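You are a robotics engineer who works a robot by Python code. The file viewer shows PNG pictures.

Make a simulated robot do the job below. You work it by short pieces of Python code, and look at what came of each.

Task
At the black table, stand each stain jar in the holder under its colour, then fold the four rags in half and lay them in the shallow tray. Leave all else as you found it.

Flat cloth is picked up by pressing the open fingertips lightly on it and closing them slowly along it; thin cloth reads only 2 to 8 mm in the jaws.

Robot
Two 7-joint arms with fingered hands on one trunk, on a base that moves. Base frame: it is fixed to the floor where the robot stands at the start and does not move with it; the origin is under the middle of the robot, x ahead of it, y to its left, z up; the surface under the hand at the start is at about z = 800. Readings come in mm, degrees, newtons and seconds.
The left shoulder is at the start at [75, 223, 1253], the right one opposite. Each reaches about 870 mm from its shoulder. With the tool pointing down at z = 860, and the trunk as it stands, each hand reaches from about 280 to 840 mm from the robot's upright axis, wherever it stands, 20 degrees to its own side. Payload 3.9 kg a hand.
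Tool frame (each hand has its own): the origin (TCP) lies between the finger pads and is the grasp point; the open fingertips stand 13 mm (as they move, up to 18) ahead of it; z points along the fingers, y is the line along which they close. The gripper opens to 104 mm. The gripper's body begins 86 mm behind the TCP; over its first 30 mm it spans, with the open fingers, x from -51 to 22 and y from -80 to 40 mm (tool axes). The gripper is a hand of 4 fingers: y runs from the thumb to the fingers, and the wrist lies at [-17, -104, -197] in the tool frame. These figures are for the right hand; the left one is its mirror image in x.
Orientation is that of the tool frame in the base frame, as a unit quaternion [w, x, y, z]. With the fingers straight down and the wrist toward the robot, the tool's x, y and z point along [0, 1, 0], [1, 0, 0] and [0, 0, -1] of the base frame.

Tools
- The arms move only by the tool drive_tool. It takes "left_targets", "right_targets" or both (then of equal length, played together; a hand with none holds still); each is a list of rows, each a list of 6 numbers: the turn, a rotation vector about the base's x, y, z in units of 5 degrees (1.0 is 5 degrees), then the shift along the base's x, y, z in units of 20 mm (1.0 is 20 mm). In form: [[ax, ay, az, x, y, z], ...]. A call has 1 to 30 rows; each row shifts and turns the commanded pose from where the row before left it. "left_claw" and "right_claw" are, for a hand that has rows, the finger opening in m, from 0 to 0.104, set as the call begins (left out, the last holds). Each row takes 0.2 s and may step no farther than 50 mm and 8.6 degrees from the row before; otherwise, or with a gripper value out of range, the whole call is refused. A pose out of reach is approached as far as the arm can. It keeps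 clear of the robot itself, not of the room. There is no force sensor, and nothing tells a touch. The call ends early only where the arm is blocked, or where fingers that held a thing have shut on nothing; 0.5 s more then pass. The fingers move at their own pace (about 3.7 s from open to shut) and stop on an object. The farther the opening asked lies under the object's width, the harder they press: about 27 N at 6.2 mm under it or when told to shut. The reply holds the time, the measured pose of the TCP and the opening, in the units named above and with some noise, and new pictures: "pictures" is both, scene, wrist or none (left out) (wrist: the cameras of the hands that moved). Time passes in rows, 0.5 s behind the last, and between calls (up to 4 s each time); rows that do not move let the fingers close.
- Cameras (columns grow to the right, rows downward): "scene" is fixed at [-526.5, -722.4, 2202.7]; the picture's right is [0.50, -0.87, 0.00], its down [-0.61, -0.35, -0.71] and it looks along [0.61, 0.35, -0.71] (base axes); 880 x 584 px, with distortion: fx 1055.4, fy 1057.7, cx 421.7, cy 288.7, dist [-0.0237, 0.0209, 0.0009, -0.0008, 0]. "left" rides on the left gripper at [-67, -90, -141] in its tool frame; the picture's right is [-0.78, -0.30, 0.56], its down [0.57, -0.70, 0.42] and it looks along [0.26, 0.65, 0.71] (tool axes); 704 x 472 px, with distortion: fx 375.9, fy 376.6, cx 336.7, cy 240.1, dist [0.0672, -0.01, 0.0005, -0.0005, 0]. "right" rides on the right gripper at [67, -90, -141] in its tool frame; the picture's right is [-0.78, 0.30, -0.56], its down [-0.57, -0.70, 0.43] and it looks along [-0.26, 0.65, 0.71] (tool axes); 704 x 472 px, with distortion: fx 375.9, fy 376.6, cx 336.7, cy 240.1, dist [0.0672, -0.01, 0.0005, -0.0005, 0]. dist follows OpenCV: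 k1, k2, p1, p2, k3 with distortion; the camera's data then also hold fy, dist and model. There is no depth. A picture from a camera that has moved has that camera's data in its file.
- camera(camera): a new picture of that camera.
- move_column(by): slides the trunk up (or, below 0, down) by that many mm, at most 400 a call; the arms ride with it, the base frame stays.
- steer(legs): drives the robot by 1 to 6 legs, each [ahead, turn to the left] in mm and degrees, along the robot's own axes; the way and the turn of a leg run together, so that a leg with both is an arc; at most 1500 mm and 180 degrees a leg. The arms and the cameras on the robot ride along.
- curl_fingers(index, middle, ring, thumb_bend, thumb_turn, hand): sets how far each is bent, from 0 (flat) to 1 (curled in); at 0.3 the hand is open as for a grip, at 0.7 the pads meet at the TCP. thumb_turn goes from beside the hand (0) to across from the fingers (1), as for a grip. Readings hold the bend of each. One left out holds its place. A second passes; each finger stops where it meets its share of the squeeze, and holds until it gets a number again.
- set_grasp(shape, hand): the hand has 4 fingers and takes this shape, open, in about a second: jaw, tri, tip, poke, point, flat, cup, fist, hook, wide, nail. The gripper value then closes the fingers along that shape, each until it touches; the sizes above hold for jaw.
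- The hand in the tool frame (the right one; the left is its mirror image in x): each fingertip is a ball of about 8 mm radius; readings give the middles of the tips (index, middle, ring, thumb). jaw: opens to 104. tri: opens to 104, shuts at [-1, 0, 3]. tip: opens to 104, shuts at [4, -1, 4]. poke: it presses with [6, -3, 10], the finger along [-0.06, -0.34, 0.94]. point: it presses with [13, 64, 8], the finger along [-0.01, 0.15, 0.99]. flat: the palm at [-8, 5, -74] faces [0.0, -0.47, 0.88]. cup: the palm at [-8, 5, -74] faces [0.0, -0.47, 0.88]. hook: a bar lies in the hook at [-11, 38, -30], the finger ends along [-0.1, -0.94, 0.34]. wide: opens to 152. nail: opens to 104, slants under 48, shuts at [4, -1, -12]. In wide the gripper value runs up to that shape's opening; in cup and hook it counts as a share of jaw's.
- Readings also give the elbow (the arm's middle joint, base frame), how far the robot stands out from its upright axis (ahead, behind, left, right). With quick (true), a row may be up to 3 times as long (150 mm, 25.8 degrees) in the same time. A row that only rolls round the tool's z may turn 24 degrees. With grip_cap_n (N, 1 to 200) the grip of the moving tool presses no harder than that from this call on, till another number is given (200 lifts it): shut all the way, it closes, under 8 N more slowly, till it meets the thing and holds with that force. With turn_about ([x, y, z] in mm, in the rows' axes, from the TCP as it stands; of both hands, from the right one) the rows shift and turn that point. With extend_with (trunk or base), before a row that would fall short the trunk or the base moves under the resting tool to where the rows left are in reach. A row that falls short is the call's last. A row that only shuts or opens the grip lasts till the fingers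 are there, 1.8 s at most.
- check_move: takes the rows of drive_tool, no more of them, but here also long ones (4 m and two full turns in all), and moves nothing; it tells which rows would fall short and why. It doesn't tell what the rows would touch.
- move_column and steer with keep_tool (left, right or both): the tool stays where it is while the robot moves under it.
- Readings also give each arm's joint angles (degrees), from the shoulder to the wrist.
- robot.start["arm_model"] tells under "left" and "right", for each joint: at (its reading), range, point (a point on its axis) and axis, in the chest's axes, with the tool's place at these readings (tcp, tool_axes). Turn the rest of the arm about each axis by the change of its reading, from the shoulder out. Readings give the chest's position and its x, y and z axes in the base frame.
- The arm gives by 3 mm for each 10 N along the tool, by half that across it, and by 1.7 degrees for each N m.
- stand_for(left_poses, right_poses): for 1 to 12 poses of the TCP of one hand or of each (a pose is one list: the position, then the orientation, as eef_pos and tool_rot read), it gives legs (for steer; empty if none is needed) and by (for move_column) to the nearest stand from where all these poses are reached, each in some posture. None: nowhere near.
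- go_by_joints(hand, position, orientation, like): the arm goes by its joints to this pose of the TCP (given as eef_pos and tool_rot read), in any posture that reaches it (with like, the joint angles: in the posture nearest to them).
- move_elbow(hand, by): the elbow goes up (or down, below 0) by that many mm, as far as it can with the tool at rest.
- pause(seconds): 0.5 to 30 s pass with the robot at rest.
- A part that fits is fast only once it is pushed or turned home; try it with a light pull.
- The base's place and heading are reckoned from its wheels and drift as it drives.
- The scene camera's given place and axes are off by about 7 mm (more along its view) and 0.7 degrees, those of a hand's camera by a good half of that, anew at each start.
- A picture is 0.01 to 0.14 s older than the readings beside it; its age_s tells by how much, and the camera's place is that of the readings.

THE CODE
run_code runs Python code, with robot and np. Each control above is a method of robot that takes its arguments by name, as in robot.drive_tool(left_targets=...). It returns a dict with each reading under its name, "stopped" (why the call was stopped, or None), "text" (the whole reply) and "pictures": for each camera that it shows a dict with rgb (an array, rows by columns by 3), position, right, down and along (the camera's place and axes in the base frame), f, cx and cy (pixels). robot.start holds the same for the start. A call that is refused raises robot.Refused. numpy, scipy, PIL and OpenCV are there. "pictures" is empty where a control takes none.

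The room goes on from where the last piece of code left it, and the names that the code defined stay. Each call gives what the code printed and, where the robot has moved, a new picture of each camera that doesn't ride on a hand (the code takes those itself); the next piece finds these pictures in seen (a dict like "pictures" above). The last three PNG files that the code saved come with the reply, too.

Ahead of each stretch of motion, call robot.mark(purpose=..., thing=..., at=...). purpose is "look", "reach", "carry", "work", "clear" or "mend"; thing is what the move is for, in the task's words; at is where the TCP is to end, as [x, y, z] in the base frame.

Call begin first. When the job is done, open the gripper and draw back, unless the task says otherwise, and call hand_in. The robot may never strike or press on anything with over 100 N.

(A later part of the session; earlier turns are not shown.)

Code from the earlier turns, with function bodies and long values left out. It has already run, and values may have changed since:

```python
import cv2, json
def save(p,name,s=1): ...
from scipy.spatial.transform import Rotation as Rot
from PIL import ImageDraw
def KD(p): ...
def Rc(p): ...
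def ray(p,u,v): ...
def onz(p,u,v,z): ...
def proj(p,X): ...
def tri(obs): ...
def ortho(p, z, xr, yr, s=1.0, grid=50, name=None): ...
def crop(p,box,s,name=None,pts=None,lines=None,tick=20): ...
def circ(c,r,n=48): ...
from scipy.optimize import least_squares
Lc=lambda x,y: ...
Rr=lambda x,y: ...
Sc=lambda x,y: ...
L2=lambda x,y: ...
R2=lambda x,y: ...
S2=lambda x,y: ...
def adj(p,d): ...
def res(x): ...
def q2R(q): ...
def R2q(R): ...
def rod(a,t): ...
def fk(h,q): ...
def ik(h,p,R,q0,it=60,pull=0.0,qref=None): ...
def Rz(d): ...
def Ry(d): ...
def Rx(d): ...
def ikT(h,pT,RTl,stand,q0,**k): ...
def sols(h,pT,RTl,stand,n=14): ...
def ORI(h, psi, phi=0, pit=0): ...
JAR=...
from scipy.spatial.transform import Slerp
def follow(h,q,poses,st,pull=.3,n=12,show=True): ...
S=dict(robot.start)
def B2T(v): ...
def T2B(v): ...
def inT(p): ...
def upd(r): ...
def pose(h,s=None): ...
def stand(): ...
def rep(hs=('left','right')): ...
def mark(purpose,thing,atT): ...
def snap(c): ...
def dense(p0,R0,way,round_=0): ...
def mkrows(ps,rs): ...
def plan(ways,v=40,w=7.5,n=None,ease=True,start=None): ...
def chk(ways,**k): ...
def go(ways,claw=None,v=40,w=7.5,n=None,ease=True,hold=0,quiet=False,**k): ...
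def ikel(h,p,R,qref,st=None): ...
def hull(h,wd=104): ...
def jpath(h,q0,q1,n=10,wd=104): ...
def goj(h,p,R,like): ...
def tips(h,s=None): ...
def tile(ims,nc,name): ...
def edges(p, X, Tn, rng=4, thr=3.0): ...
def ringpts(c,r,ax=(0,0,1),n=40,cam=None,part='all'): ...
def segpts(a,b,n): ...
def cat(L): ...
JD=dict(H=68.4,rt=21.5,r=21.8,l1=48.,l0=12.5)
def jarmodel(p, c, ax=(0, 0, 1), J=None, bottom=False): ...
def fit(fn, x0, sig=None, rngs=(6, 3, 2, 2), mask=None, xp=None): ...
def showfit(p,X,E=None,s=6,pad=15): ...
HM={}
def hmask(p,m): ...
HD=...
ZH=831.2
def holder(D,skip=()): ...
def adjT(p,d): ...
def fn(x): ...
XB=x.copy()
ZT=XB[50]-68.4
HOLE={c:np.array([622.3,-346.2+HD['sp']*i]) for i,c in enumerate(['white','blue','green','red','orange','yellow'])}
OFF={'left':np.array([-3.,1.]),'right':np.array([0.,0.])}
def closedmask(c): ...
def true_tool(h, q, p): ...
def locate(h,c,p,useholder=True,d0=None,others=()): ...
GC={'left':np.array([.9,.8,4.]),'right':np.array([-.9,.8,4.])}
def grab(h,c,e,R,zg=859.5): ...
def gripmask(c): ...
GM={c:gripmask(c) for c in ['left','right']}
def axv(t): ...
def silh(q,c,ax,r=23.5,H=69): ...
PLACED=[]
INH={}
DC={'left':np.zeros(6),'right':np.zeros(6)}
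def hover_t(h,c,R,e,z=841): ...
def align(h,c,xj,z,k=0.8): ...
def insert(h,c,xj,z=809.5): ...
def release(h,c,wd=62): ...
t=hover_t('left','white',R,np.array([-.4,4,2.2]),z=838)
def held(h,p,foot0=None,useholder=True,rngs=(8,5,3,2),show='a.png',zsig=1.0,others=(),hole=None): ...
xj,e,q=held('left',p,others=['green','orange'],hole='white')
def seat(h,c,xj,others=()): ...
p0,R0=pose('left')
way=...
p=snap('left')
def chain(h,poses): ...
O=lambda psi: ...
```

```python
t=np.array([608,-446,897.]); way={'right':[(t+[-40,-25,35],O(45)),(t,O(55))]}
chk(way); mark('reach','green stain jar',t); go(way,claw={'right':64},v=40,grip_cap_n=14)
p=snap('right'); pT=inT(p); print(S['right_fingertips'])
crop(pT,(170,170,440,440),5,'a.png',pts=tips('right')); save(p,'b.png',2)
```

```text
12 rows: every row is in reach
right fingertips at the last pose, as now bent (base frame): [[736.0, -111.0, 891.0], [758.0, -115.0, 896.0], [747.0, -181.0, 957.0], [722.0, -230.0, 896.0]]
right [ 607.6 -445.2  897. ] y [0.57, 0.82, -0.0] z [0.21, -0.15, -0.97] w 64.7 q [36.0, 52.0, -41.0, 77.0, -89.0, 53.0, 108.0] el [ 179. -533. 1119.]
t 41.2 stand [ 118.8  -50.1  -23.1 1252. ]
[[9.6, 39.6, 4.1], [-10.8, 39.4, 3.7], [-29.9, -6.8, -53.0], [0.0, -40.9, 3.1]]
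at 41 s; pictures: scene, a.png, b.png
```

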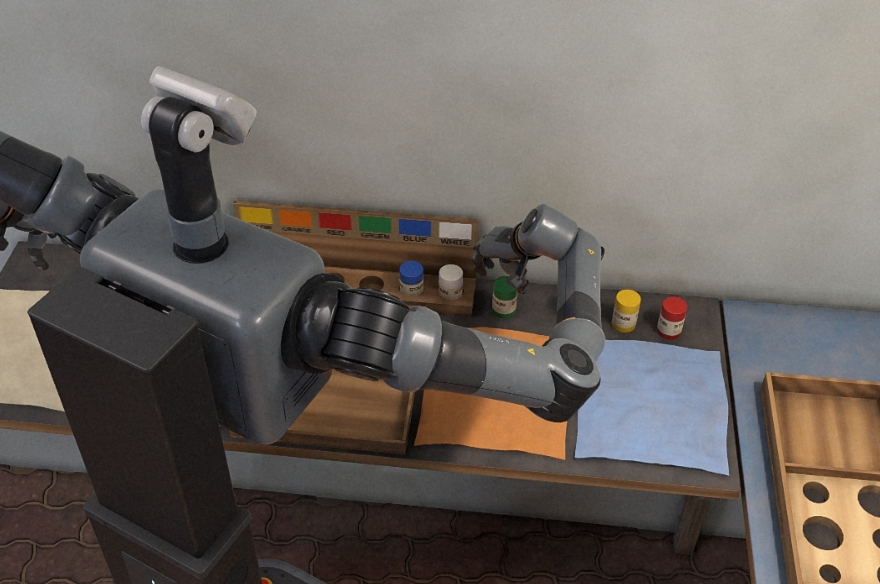

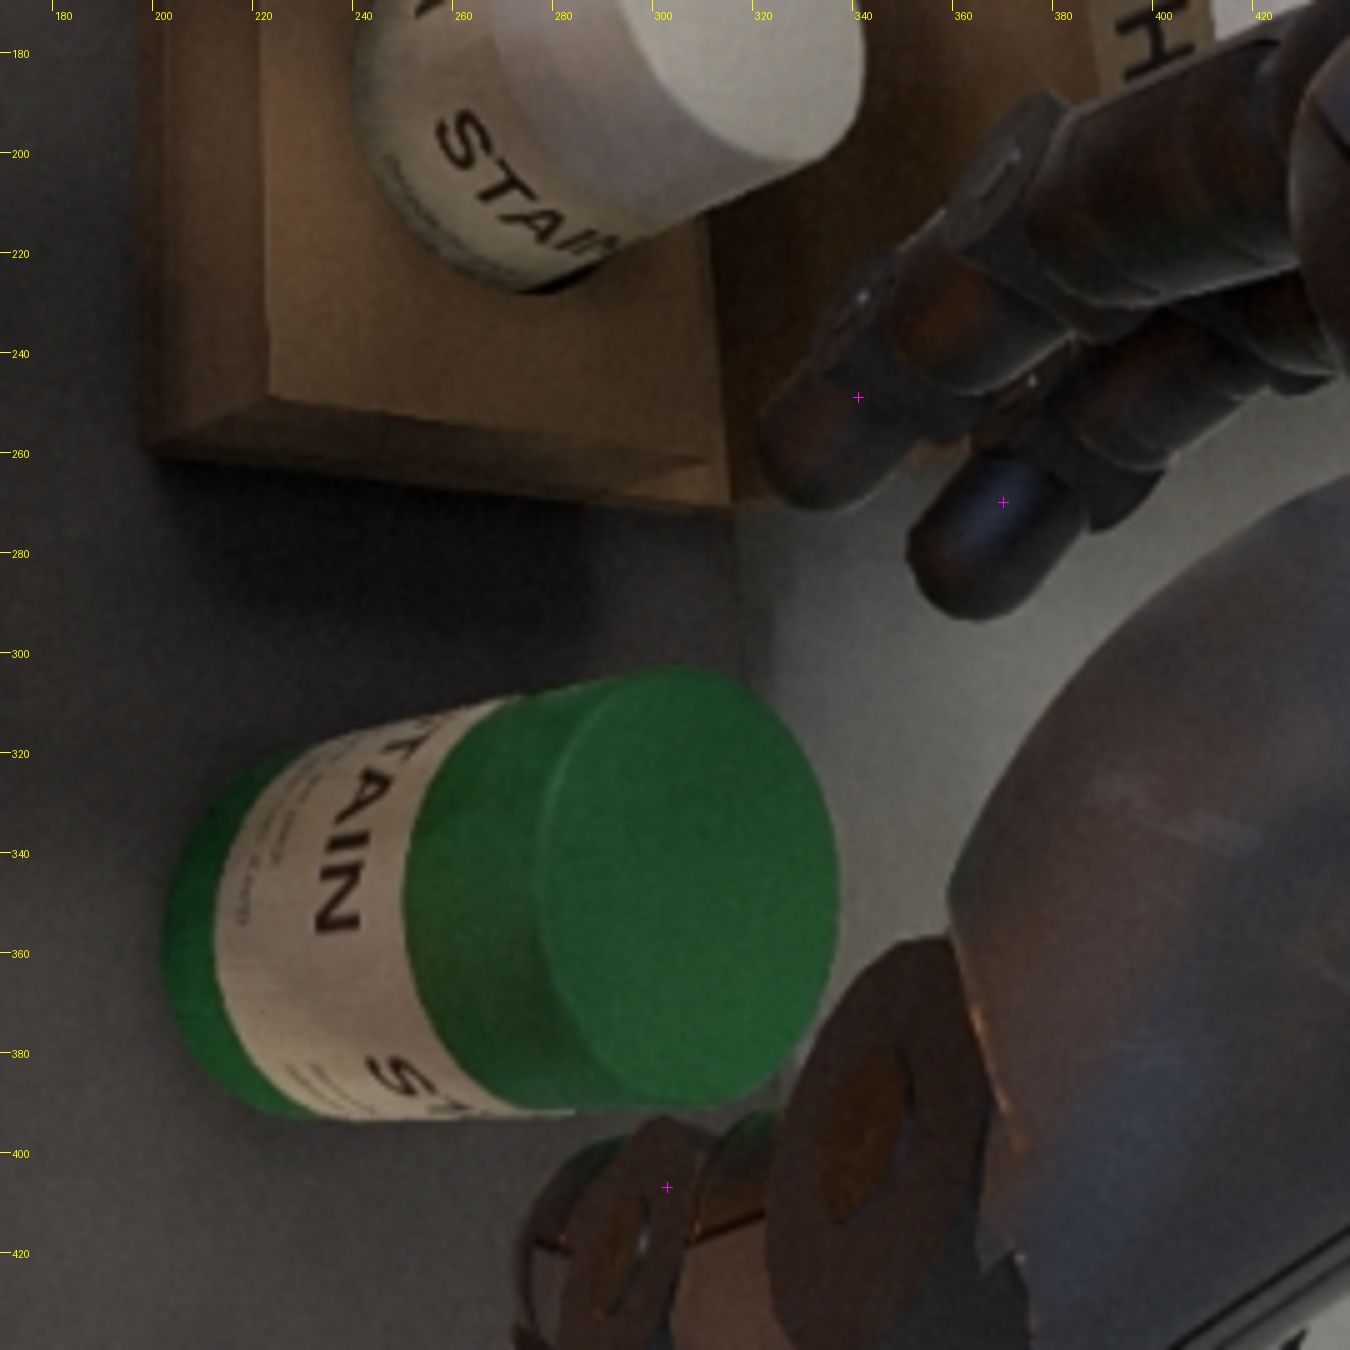

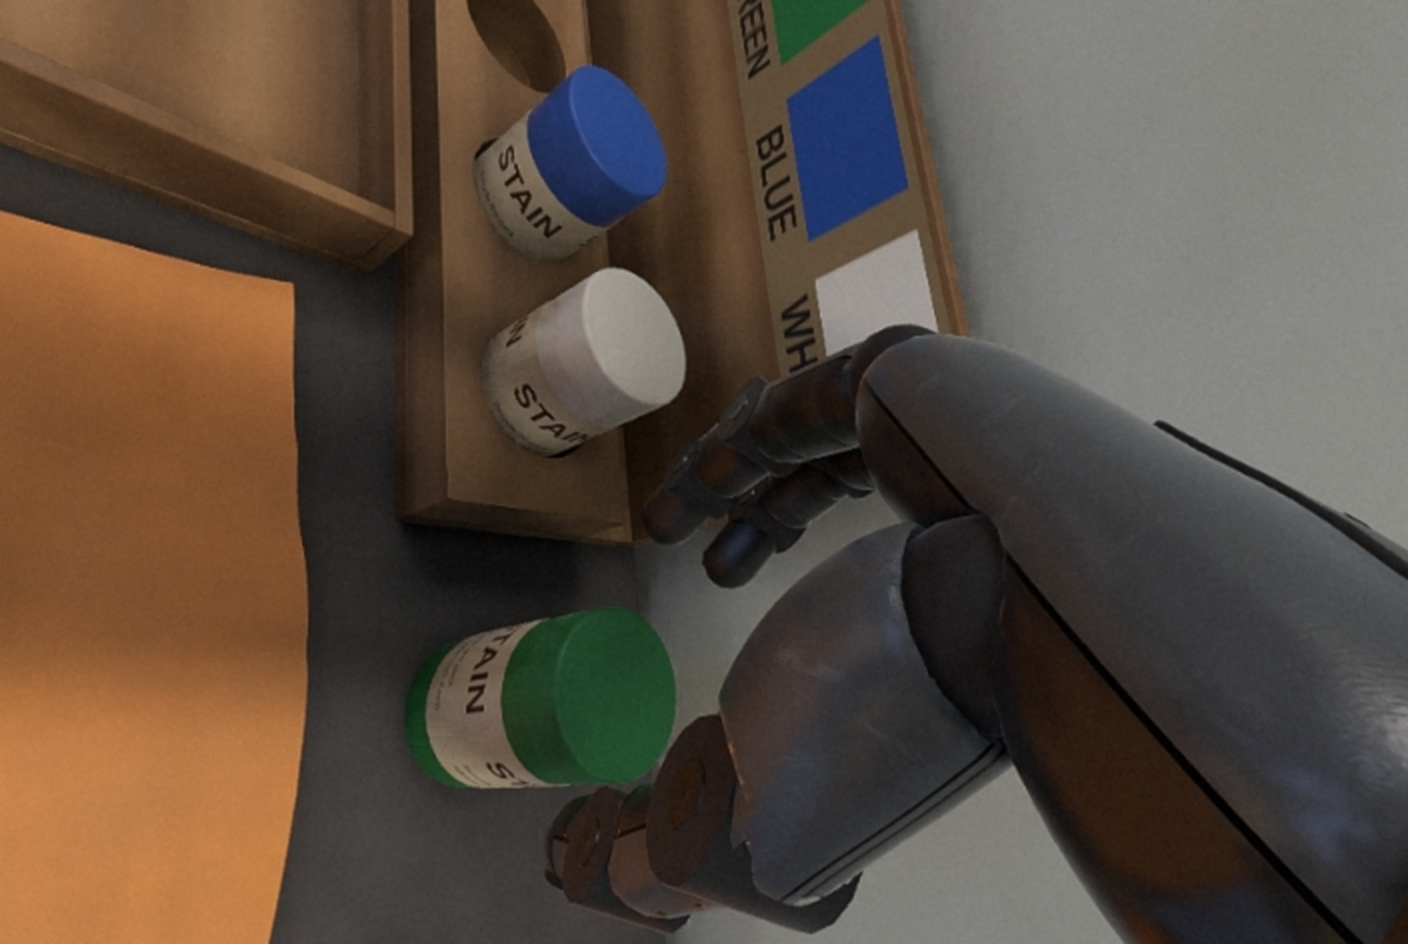

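```python
cl=dict(position=np.zeros(3),right=np.array([1.,0,0]),down=np.array([0,1.,0]),along=np.array([0,0,1.]),f=375.9,fy=376.6,cx=336.7,cy=240.1,dist=p['dist'])
prs=[((331.5,249.3),(334.5,258.1),202),((301.3,270.1),(364.5,280.1),208),((356.9,372.1),(302.5,392.0),132),((305.1,334.3),(356.5,356.5),112),((301.5,322.5),(358.7,347.5),105),((213.5,152),(453.5,161.5),135),((235.5,175.5),(429.5,188.5),128)]
Xs=np.array([onz(cl,673.4-a[0],a[1],d) for a,b,d in prs]); U=np.array([b for a,b,d in prs])
s=least_squares(lambda d:np.r_[(proj(adj(cl,d),Xs)-U).ravel()/1.,d/np.r_[[4]*3,[.45]*3]],np.zeros(6))
print(np.round(s.x,2).tolist(),s.fun[:14])
# grasp centre as validated in the left camera, mirrored into the right one
cL=np.array([0.3,35.8,176.])+np.r_[3,1,0]*176/376
cr=adj(cl,s.x); cR=Rc(cr)@cL-Rc(cr)@cr['position']; print(cL,cR)
DT={'left':np.r_[OFF['left'],0]*176/376,'right':cR-np.array([0.3,35.8,176.])}; print(DT)
def true_tool(h,q,p):
    pt,Rt=pose(h,p['S']); Rcam=Rc(p).T; Rq=Rc(q).T
    c=Rcam.T@(pt-p['position'])+DT[h]
    return q['position']+Rq@c,Rq@Rcam.T@Rt
def locate(h,c,p,useholder=True,d0=None,others=()):
    pT=inT(p); m=HM[h].copy(); edges(pT,np.zeros((1,3))+600,np.ones((1,3))); Hh=holder(HD,skip=[list(HOLE).index(k) for k in PLACED])
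    d0=DC[h] if d0 is None else d0
    for k in PLACED:
        s_=silh(adj(pT,d0),np.r_[HOLE[k],ZT+7],[0,0,1],26)
        if s_ is not None: cv2.fillPoly(m,[s_],1)
    pT['mask']=m
    def fn(x):
        q=adj(pT,x[:6]); L=[jarmodel(q,[x[6],x[7],ZT])]+([Hh] if useholder else [])+[jarmodel(q,[*JAR[o],ZT]) for o in others]
        return [(q,*cat(L))]
    x,info,E=fit(fn,np.r_[d0,JAR[c]],np.r_[[2.5]*3,[.35]*3,2,2],rngs=(10,6,3,2),mask=hmask)
    q=fn(x)[0][0]; tp,tR=true_tool(h,q,pT); print(np.round(x,2).tolist(),info)
    e=tp-pose(h,p['S'])[0]; print('true-told TCP',e,'tilt',np.degrees(Rot.from_matrix(tR@pose(h,p['S'])[1].T).as_rotvec()))
    JAR[c]=tuple(x[6:8]); DC[h]=x[:6].copy(); return x,e,q,fn(x)[0][1]
HM['right']=np.roll(HM['right'],4,0)
x,e,q,X=locate('right','green',p,d0=XB[24:30]); showfit(q,X,s=2.5).save('a.png')
```

```text
[3.68, -5.32, 5.67, -0.21, 0.17, -0.06] [-0.6  0.3  0.6 -0.6  0.7  0.9 -0.8  0.5  0.  -1.3 -0.2  1.1  0.5 -0.7]
[  1.7  36.3 176. ] [ -2.5  41.  170.5]
{'left': array([-1.4,  0.5,  0. ]), 'right': array([-2.8,  5.2, -5.5])}
[-1.4, -4.97, 1.53, -0.22, 0.55, 0.22, 610.42, -457.64] (81, 0.43)
true-told TCP [ -7.8 -11.1   0.3] tilt [-0.2  0.5  0.2]
at 41 s; pictures: a.png
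```

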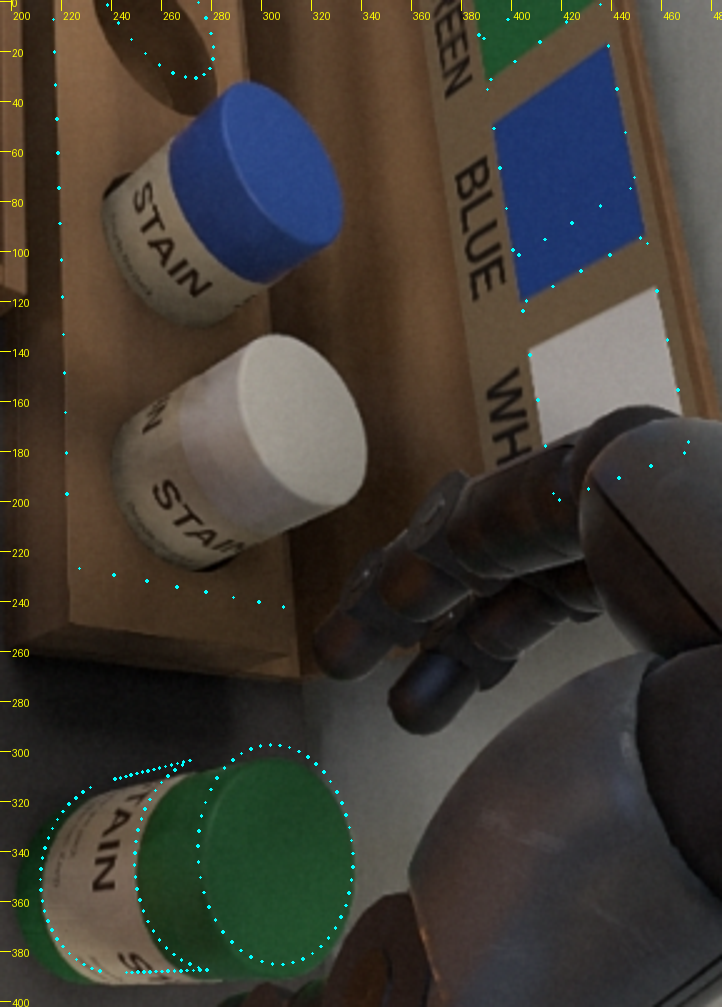

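```python
JAR['green']=tuple(XB[51:53])
def pnp(p,prs,d0=np.zeros(6),sg=(6,.6)):
    pT=inT(p); X=np.array([a for a,b in prs],float); U=np.array([b for a,b in prs],float)
    s=least_squares(lambda d:np.r_[(proj(adj(pT,d),X)-U).ravel(),(d-d0)/np.r_[[sg[0]]*3,[sg[1]]*3]],d0); print(np.round(s.x,2).tolist(),s.fun[:-6]); return s.x
bb=HOLE['blue'][1]; ap=HD['ap']
d=pnp(p,[([586.6,-388.5,831.2],(223.5,249)),([*JAR['green'],870.6],(307,346)),([ap,bb+29.8,906.7],(393,49.5)),([ap,bb+29.8,943.5],(439,17.5)),([ap,bb-29.8,943.5],(453.5,93.5)),([ap,bb-29.8,906.7],(404,120))])
x,e,q,X=locate('right','green',p,d0=d); showfit(q,X,s=2.5).save('a.png')
```

```text
[-0.81, 8.79, 1.62, -0.34, 0.43, 0.52] [-1.3  0.1  1.2 -0.8 -0.1  0.1 -0.2 -0.7  0.2  0.4  0.   1.1]
[-1.76, 8.94, 1.2, -0.3, 0.31, 0.37, 611.37, -446.35] (172, 0.13)
true-told TCP [-7.7  3.   0.5] tilt [-0.3  0.3  0.4]
at 41 s; pictures: a.png
```

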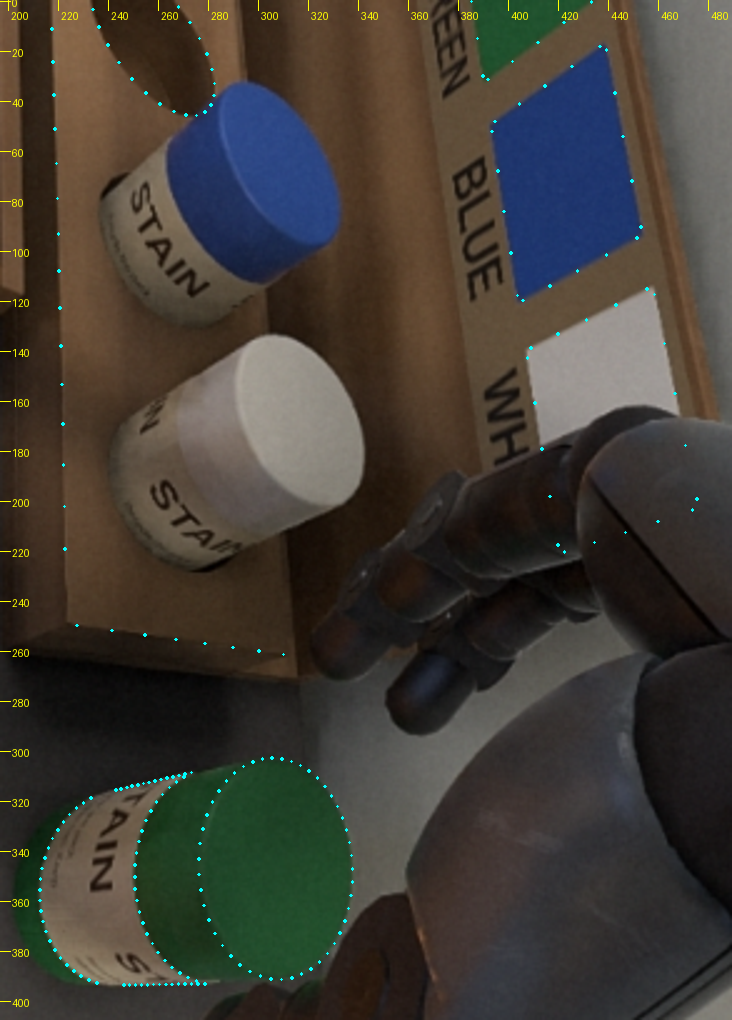

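```python
grab('right','green',e,O(55))
p=snap('right')
pl=np.array([(0,245),(95,205),(150,172),(215,158),(245,170),(300,193),(335,232),(352,274),(350,284),(328,279),(305,290),(298,315),(309,345),(335,364),(358,364),(383,380),(388,420),(370,432),(325,450),(250,465),(200,440),(0,472)])
pl[:,0]=666-pl[:,0]; pl[[0,-1],0]=704; m=np.zeros((472,704),np.uint8); cv2.fillPoly(m,[pl],1); GM['right']=m
xj,e,q=held('right',p,foot0=[*JAR['green'],ZT],zsig=.5)
```

```text
right [ 617.3 -449.2  862.9] y [0.58, 0.82, 0.0] z [0.21, -0.15, -0.97] w 33.9 q [36.0, 48.0, -42.0, 71.0, -88.0, 51.0, 103.0] el [ 190. -520. 1105.]
t 44.5 stand [ 119.1  -50.2  -23.1 1252. ]
[[9.9, 23.5, 3.7], [-10.9, 23.0, 4.0], [-30.0, -7.0, -59.6], [-0.2, -28.9, 3.6]]
cam [-2.1, 8.83, 0.87, -0.27, 0.11, 0.44] (40, 0.09) | foot [ 612.3 -447.4  802.2] tilt [-0.9  0.3] (80, 0.16) | in hand [13.1  0.6 60. ] [-0.243, -0.009, -0.97] | true-told [-7.6  3.1  0.6]
at 45 s; pictures: scene, a.png
```

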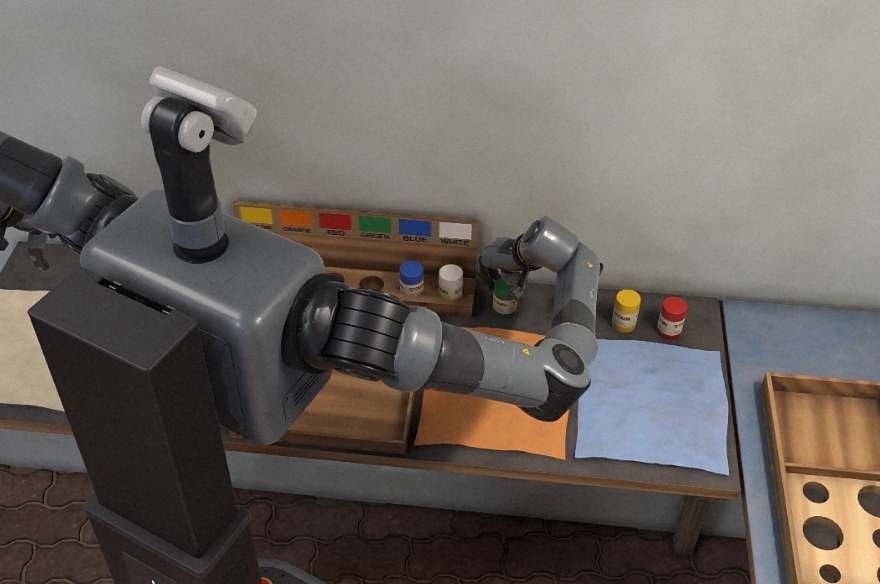

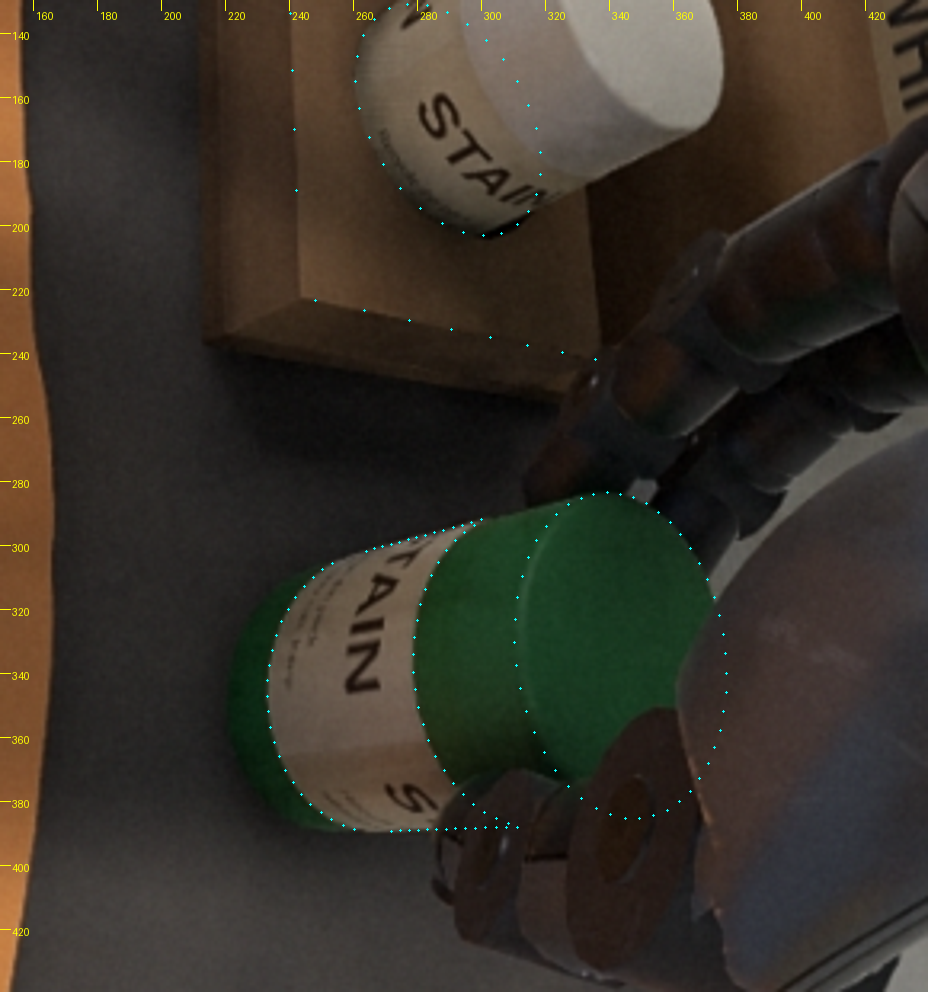

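```python
def carry(h,c,R,e,first=None):
    p0,R0=pose(h); t=hover_t(h,c,R,e,z=839); s=np.sign(t[1]-p0[1]); top=t[2]+60
    sl=Slerp([0,1],Rot.from_matrix([R0,R])); D=abs(t[1]-p0[1])
    w=[(p0+[-2,0,45],R0),(np.array([p0[0]-12,p0[1]+s*25,top-8]),sl(.08).as_matrix())]
    if D>400: w.append((np.array([585,p0[1]+s*D*.5,top+4]),sl(.6).as_matrix()))
    w+=[(np.array([t[0]-14,t[1]-s*75,top+2]),sl(.95).as_matrix()),(np.array([t[0]-3,t[1]-s*14,top-8]),R),(t+[0,0,24],R),(t,R)]
    way={h:w}; rows,tr=plan(way,v=40); r=robot.check_move(**rows); print(r['text'][:200])
    am=max((hull(h,45)@Rr.as_matrix().T+pp)[:,0].max() for pp,Rr in zip(*tr[h])); print('amax',am)
    assert r['text'].startswith('every') and am<682
    mark('carry',c+' stain jar',t-[0,0,29]); go(way,v=40)
    return snap(h)
p=carry('right','green',O(74),np.array([-7,2,1.]))
xj,e,q=held('right',p,hole='green',rngs=(10,6,3,2)); print(HOLE['green'])
```

```text
every row is in reach
right fingertips at the last pose, as now bent (base frame): [[644.0, 85.0, 893.0], [663.0, 87.0, 898.0], [668.0, 57.0, 965.0], [659.0, 34.0, 897.0]]
amax 670.3597773646675
right [ 626.5 -199.4  898.7] y [0.27, 0.96, 0.0] z [0.25, -0.07, -0.97] w 33.7 q [48.0, 33.0, -55.0, 81.0, -100.0, 54.0, 119.0] el [ 273. -470. 1103.]
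t 47.2 stand [ 119.1  -50.3  -23.1 1252. ]
cam [-4.5, 6.9, 0.59, -0.39, 0.12, 0.44] (192, 0.2) | foot [ 622.1 -200.3  837.3] tilt [-1.2 -0.1] (83, 0.19) | in hand [12.3  0.9 60.3] [-0.237, -0.012, -0.971] | true-told [-8.  -0.5  0. ]
[ 622.3 -197.5]
at 47 s; pictures: scene, a.png
```

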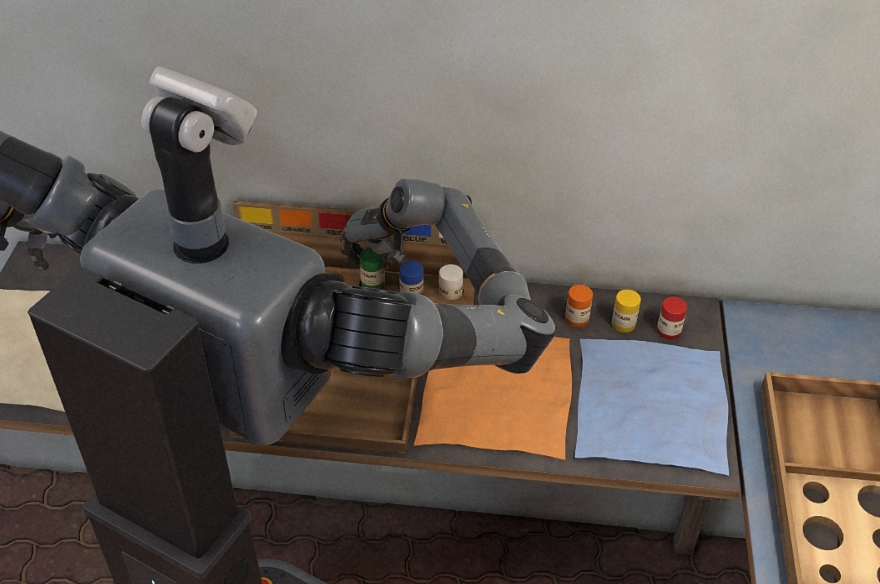

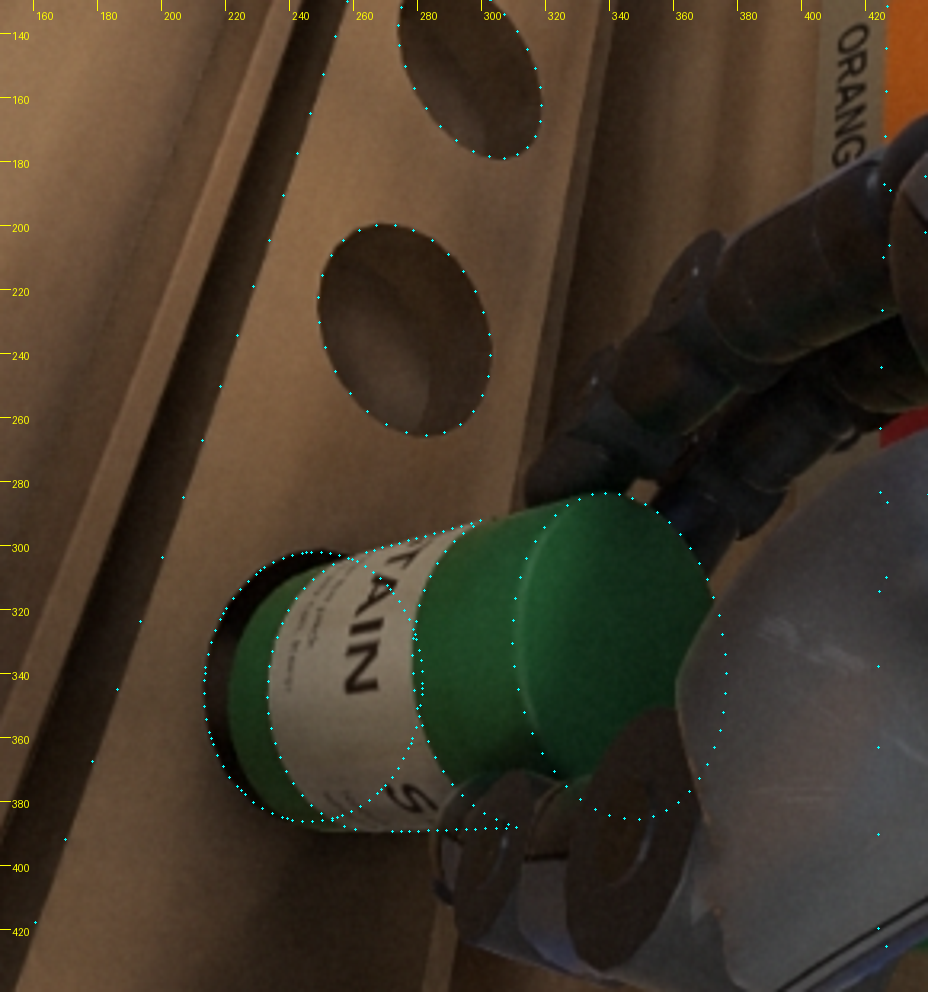

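```python
seat('right','green',xj)
```

```text
cam [-4.64, 6.93, 0.43, -0.36, 0.1, 0.44] (200, 0.2) | foot [ 622.8 -197.   834.7] tilt [-0.7 -0.1] (83, 0.18) | in hand [12.2  1.  60.1] [-0.238, -0.013, -0.971] | true-told [-8.1 -0.5 -0. ]
right [ 627.5 -197.1  871. ] y [0.27, 0.96, -0.0] z [0.24, -0.07, -0.97] w 33.7 q [46.0, 31.0, -56.0, 78.0, -100.0, 52.0, 116.0] el [ 274. -462. 1093.]
t 49.2 stand [ 119.2  -50.2  -23.1 1252.1]
at 49 s; pictures: scene, b.png, a.png
```

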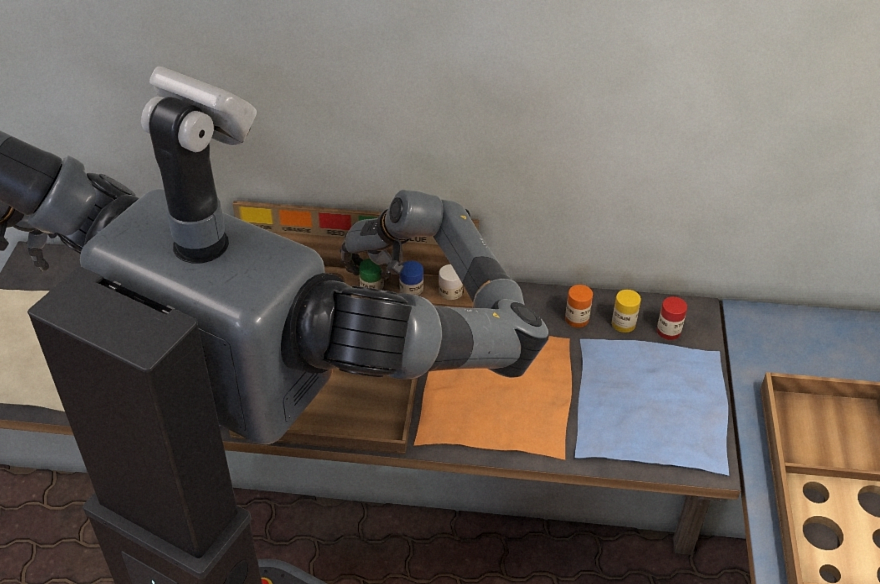

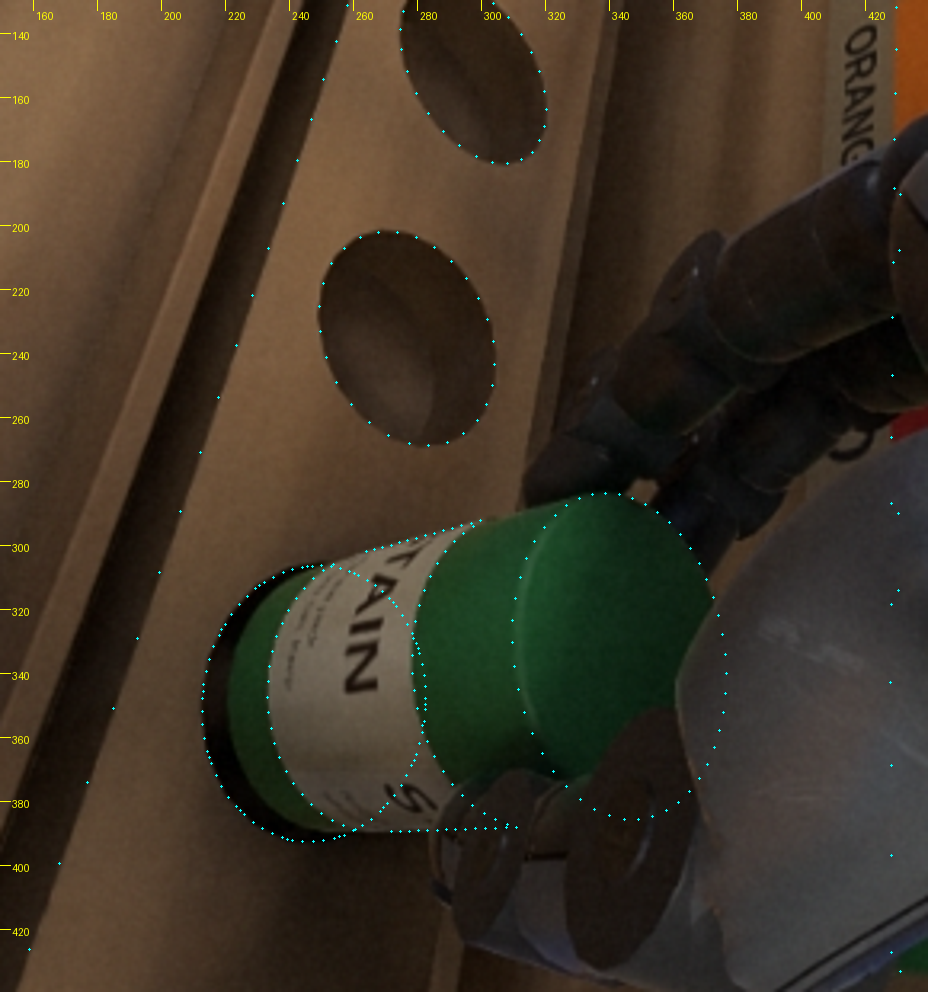

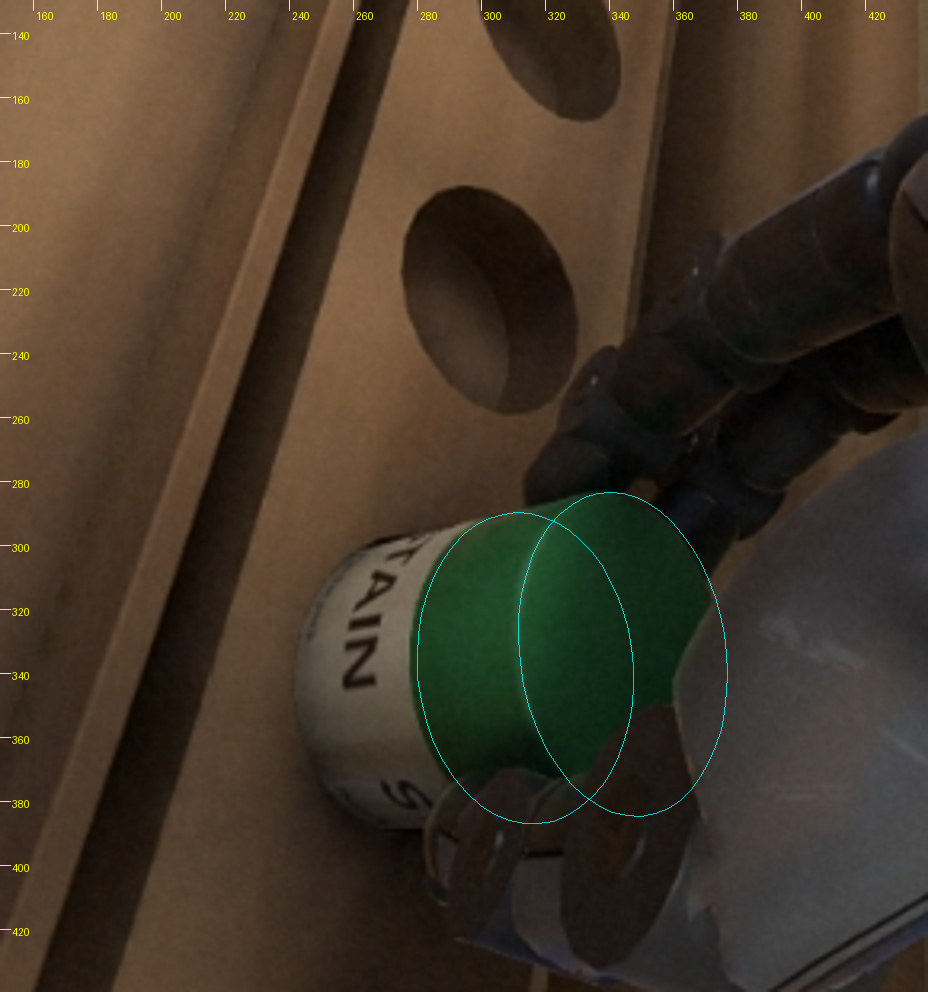

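```python
def dpred(h,p,e,rot):
    pT=inT(p); d=np.r_[0,0,0,rot]; tp,_=true_tool(h,adj(pT,d),pT); d[:3]=np.array(e)-(tp-pose(h,p['S'])[0]); return d
def reach(h,c,R,e,z=897):
    p0,R0=pose(h); t=np.r_[JAR[c],z]-R@GC[h]-e+[-3,0,0]; s=np.sign(t[1]-p0[1]); sl=Slerp([0,1],Rot.from_matrix([R0,R]))
    way={h:[(p0+[-3,0,34],R0),(np.array([p0[0]-20,p0[1]+s*45,925]),sl(.1).as_matrix()),(np.array([585,(p0[1]+t[1])/2,930]),sl(.55).as_matrix()),(t+[-8,-s*50,20],sl(.95).as_matrix()),(t,R)]}
    rows,tr=plan(way,v=44); r=robot.check_move(**rows); print(r['text'][:200])
    am=max((hull(h,64)@Rr.as_matrix().T+pp)[:,0].max() for pp,Rr in zip(*tr[h])); print('amax',am)
    assert r['text'].startswith('every') and am<685
    rows=rows[h+'_targets']; mark('reach',c+' stain jar',t)
    upd(robot.drive_tool(**{h+'_targets':rows,h+'_claw':.061})); rep([h]); return snap(h)
release('right','green',54)
p=reach('right','red',O(-15),np.array([-6.5,3.5,0]))
d=dpred('right',p,[-6.5,3.5,0],[-.1,.3,0]); print(d)
crop(adj(inT(p),d),(0,0,704,472),2,'a.png',lines=[circ([*JAR[c],z],21.7) for c in ['red','yellow','orange'] for z in (ZT,870.6)],tick=50)
```

```text
opened 54.9
every row is in reach
right fingertips at the last pose, as now bent (base frame): [[876.0, -442.0, 894.0], [878.0, -462.0, 899.0], [838.0, -471.0, 961.0], [807.0, -462.0, 898.0]]
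amax 671.8597600983119
right [ 596.5 -749.9  900.7] y [0.97, -0.26, -0.0] z [-0.07, -0.25, -0.97] w 62.0 q [44.0, 54.0, -36.0, 45.0, -115.0, 43.0, 160.0] el [ 202. -544. 1157.]
t 54.4 stand [ 118.9  -50.1  -23.1 1252.1]
[ 1.7  0.9  0.  -0.1  0.3  0. ]
at 54 s; pictures: scene, a.png
```

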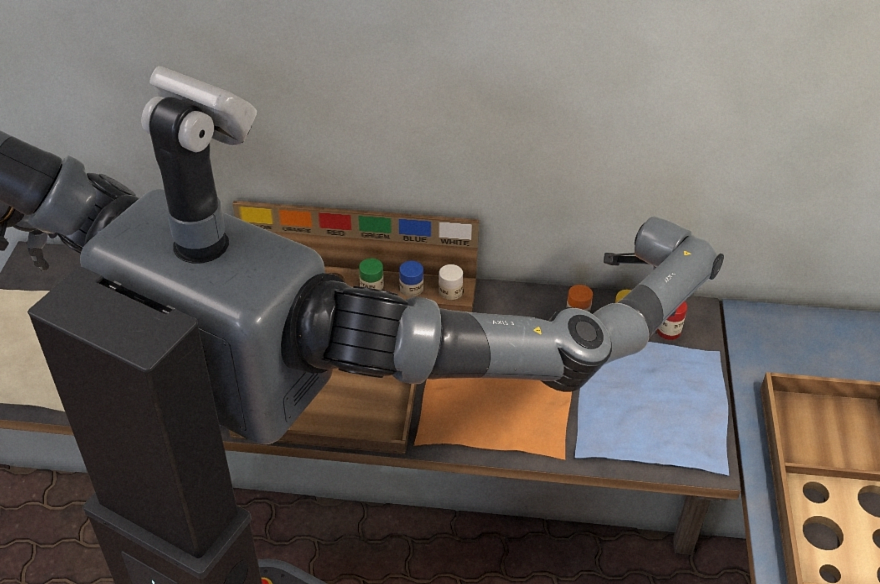

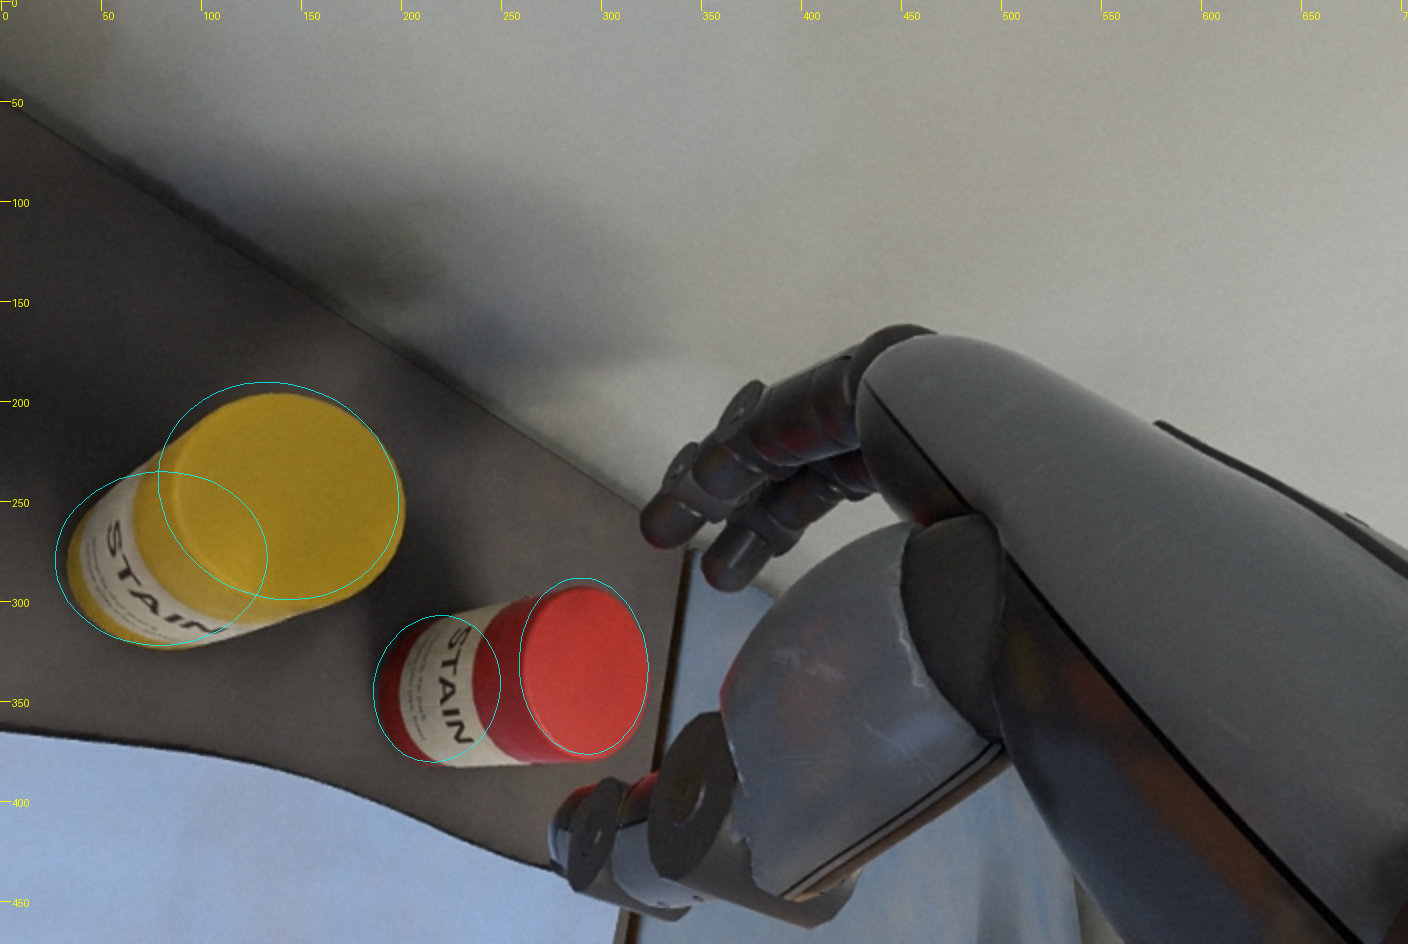

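```python
x,e,q,X=locate('right','red',p,useholder=False,d0=d+[1,2,1,0,0,0],others=['yellow']); showfit(q,X,s=2.5).save('b.png')
assert np.abs(e-[-6.5,3.5,0]).max()<6
grab('right','red',e,O(-15))
p=snap('right'); xj,e,q=held('right',p,foot0=[*JAR['red'],ZT],zsig=.5,useholder=False)
```

```text
[3.12, 4.25, 1.46, -0.38, 0.67, 0.05, 593.05, -748.01] (240, 0.13)
true-told TCP [-5.7  6.3  1.7] tilt [-0.4  0.7  0.1]
right [ 598.6 -752.4  860.8] y [0.97, -0.26, 0.0] z [-0.06, -0.25, -0.97] w 34.9 q [44.0, 50.0, -35.0, 37.0, -113.0, 38.0, 154.0] el [ 216. -530. 1141.]
t 57.9 stand [ 119.   -50.3  -23.1 1252. ]
[[8.9, 23.9, 4.0], [-11.0, 23.2, 3.7], [-30.1, -7.2, -60.9], [0.0, -30.5, 2.6]]
cam [3.12, 4.25, 1.46, -0.38, 0.67, 0.05] None | foot [ 590.5 -747.4  802. ] tilt [0.3 0.2] (79, 0.21) | in hand [14.4 -1.6 58.7] [-0.262, -0.002, -0.965] | true-told [-5.7  6.3  1.6]
at 58 s; pictures: scene, b.png, a.png
```

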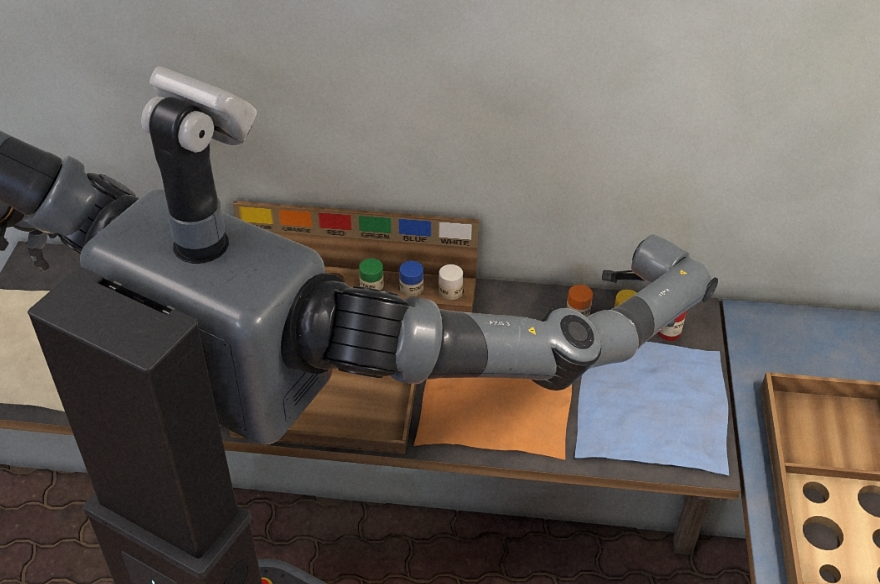

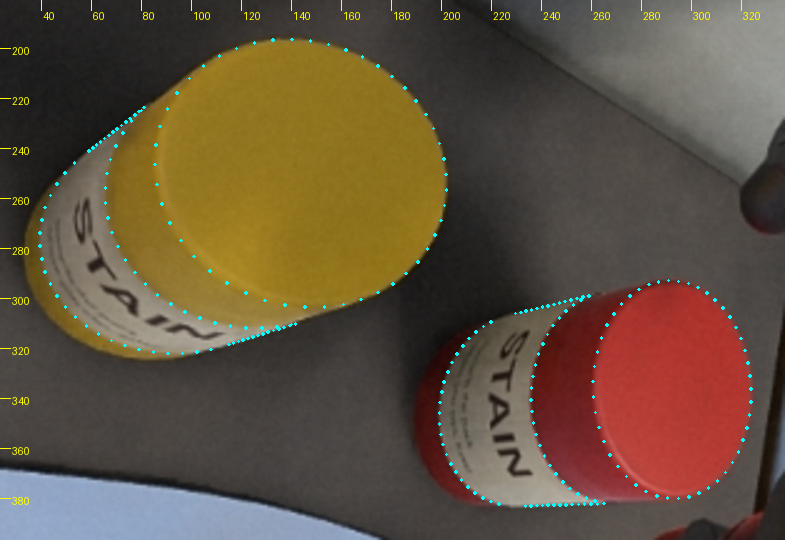

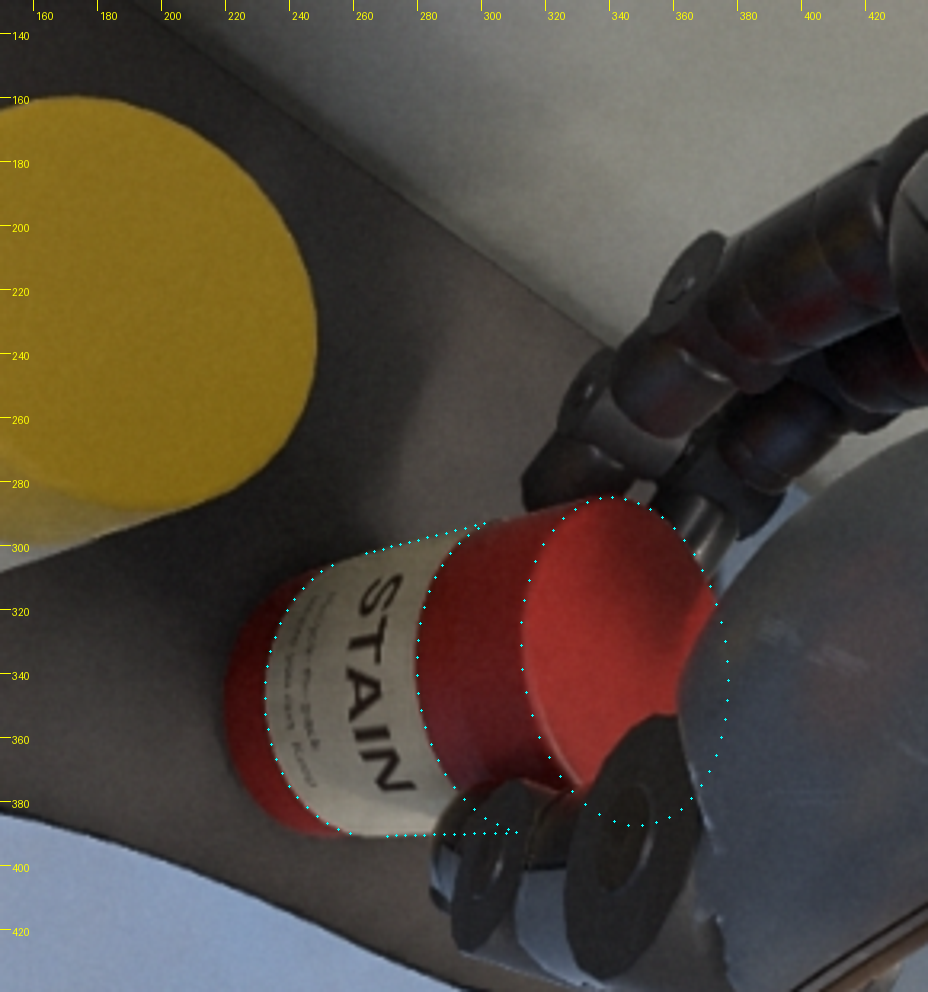

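```python
def carry(h,c,R,e):
    p0,R0=pose(h); t=hover_t(h,c,R,e,z=839); s=np.sign(t[1]-p0[1]); top=t[2]+60
    sl=Slerp([0,1],Rot.from_matrix([R0,R])); D=abs(t[1]-p0[1])
    w=[(p0+[-4,0,50],R0),(np.array([p0[0]-22,p0[1]+s*22,top-6]),sl(.06).as_matrix())]
    if D>400: w.append((np.array([580,p0[1]+s*D*.5,top+4]),sl(.6).as_matrix()))
    w+=[(np.array([t[0]-14,t[1]-s*75,top+2]),sl(.95).as_matrix()),(np.array([t[0]-3,t[1]-s*14,top-8]),R),(t+[0,0,24],R),(t,R)]
    way={h:w}; rows,tr=plan(way,v=40); r=robot.check_move(**rows); print(r['text'][:200])
    am=max((hull(h,45)@Rr.as_matrix().T+pp)[:,0].max() for pp,Rr in zip(*tr[h]))
    ft=np.array([pp+Rr.as_matrix()@INH[h][0]+e for pp,Rr in zip(*tr[h])]); ft=np.stack([np.interp(np.linspace(0,len(ft)-1,300),np.arange(len(ft)),ft[:,k]) for k in range(3)],1)
    cl=min(np.hypot(np.maximum(np.linalg.norm(ft[:,:2]-(HOLE[k] if k in PLACED else np.array(JAR[k])),axis=1)-44,0),np.maximum(ft[:,2]-878,0)).min() for k in JAR if k!=c)
    print('amax',am,'jar clearance',cl)
    assert r['text'].startswith('every') and am<682 and cl>10
    mark('carry',c+' stain jar',t-[0,0,29]); go(way,v=40)
    return snap(h)
p=carry('right','red',O(74),np.array([-8,-1.5,0.]))
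DC['right']=np.array([-4.6,6,.5,-.36,.1,.44])
xj,e,q=held('right',p,hole='red',rngs=(8,5,3,2),show='c.png'); print(HOLE['red'])
if np.linalg.norm(xj[:2]-HOLE['red'])<5: seat('right','red',xj)
```

```text
every row is in reach
right fingertips at the last pose, as now bent (base frame): [[615.0, 160.0, 893.0], [635.0, 161.0, 899.0], [640.0, 131.0, 966.0], [630.0, 107.0, 897.0]]
amax 673.4873107531847 jar clearance 15.63679414372977
right [ 629.1 -119.3  900. ] y [0.28, 0.96, -0.0] z [0.25, -0.07, -0.97] w 34.0 q [50.0, 23.0, -57.0, 80.0, -110.0, 53.0, 130.0] el [ 305. -430. 1096.]
t 62.6 stand [ 119.1  -50.1  -23.1 1252.5]
cam [-4.38, 5.8, -0.16, -0.36, -0.01, 0.5] (143, 0.2) | foot [ 624.  -122.3  838.8] tilt [-0.3  0.6] (82, 0.16) | in hand [12.9 -0.3 59.5] [-0.252, 0.001, -0.968] | true-told [-7.7 -1.4 -0.4]
[ 622.3 -123.2]
cam [-4.58, 5.87, -0.02, -0.35, -0.02, 0.5] (141, 0.18) | foot [ 622.2 -123.1  833.5] tilt [-0.3  0.1] (82, 0.15) | in hand [13.  -0.2 59.5] [-0.25, 0.001, -0.968] | true-told [-7.9 -1.3 -0.3]
right [ 627.7 -120.9  870.5] y [0.28, 0.96, 0.01] z [0.25, -0.07, -0.97] w 34.0 q [48.0, 22.0, -58.0, 77.0, -109.0, 50.0, 126.0] el [ 297. -425. 1084.]
t 65.0 stand [ 119.1  -50.2  -23.1 1252.5]
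at 65 s; pictures: scene, c.png, b.png, a.png
```

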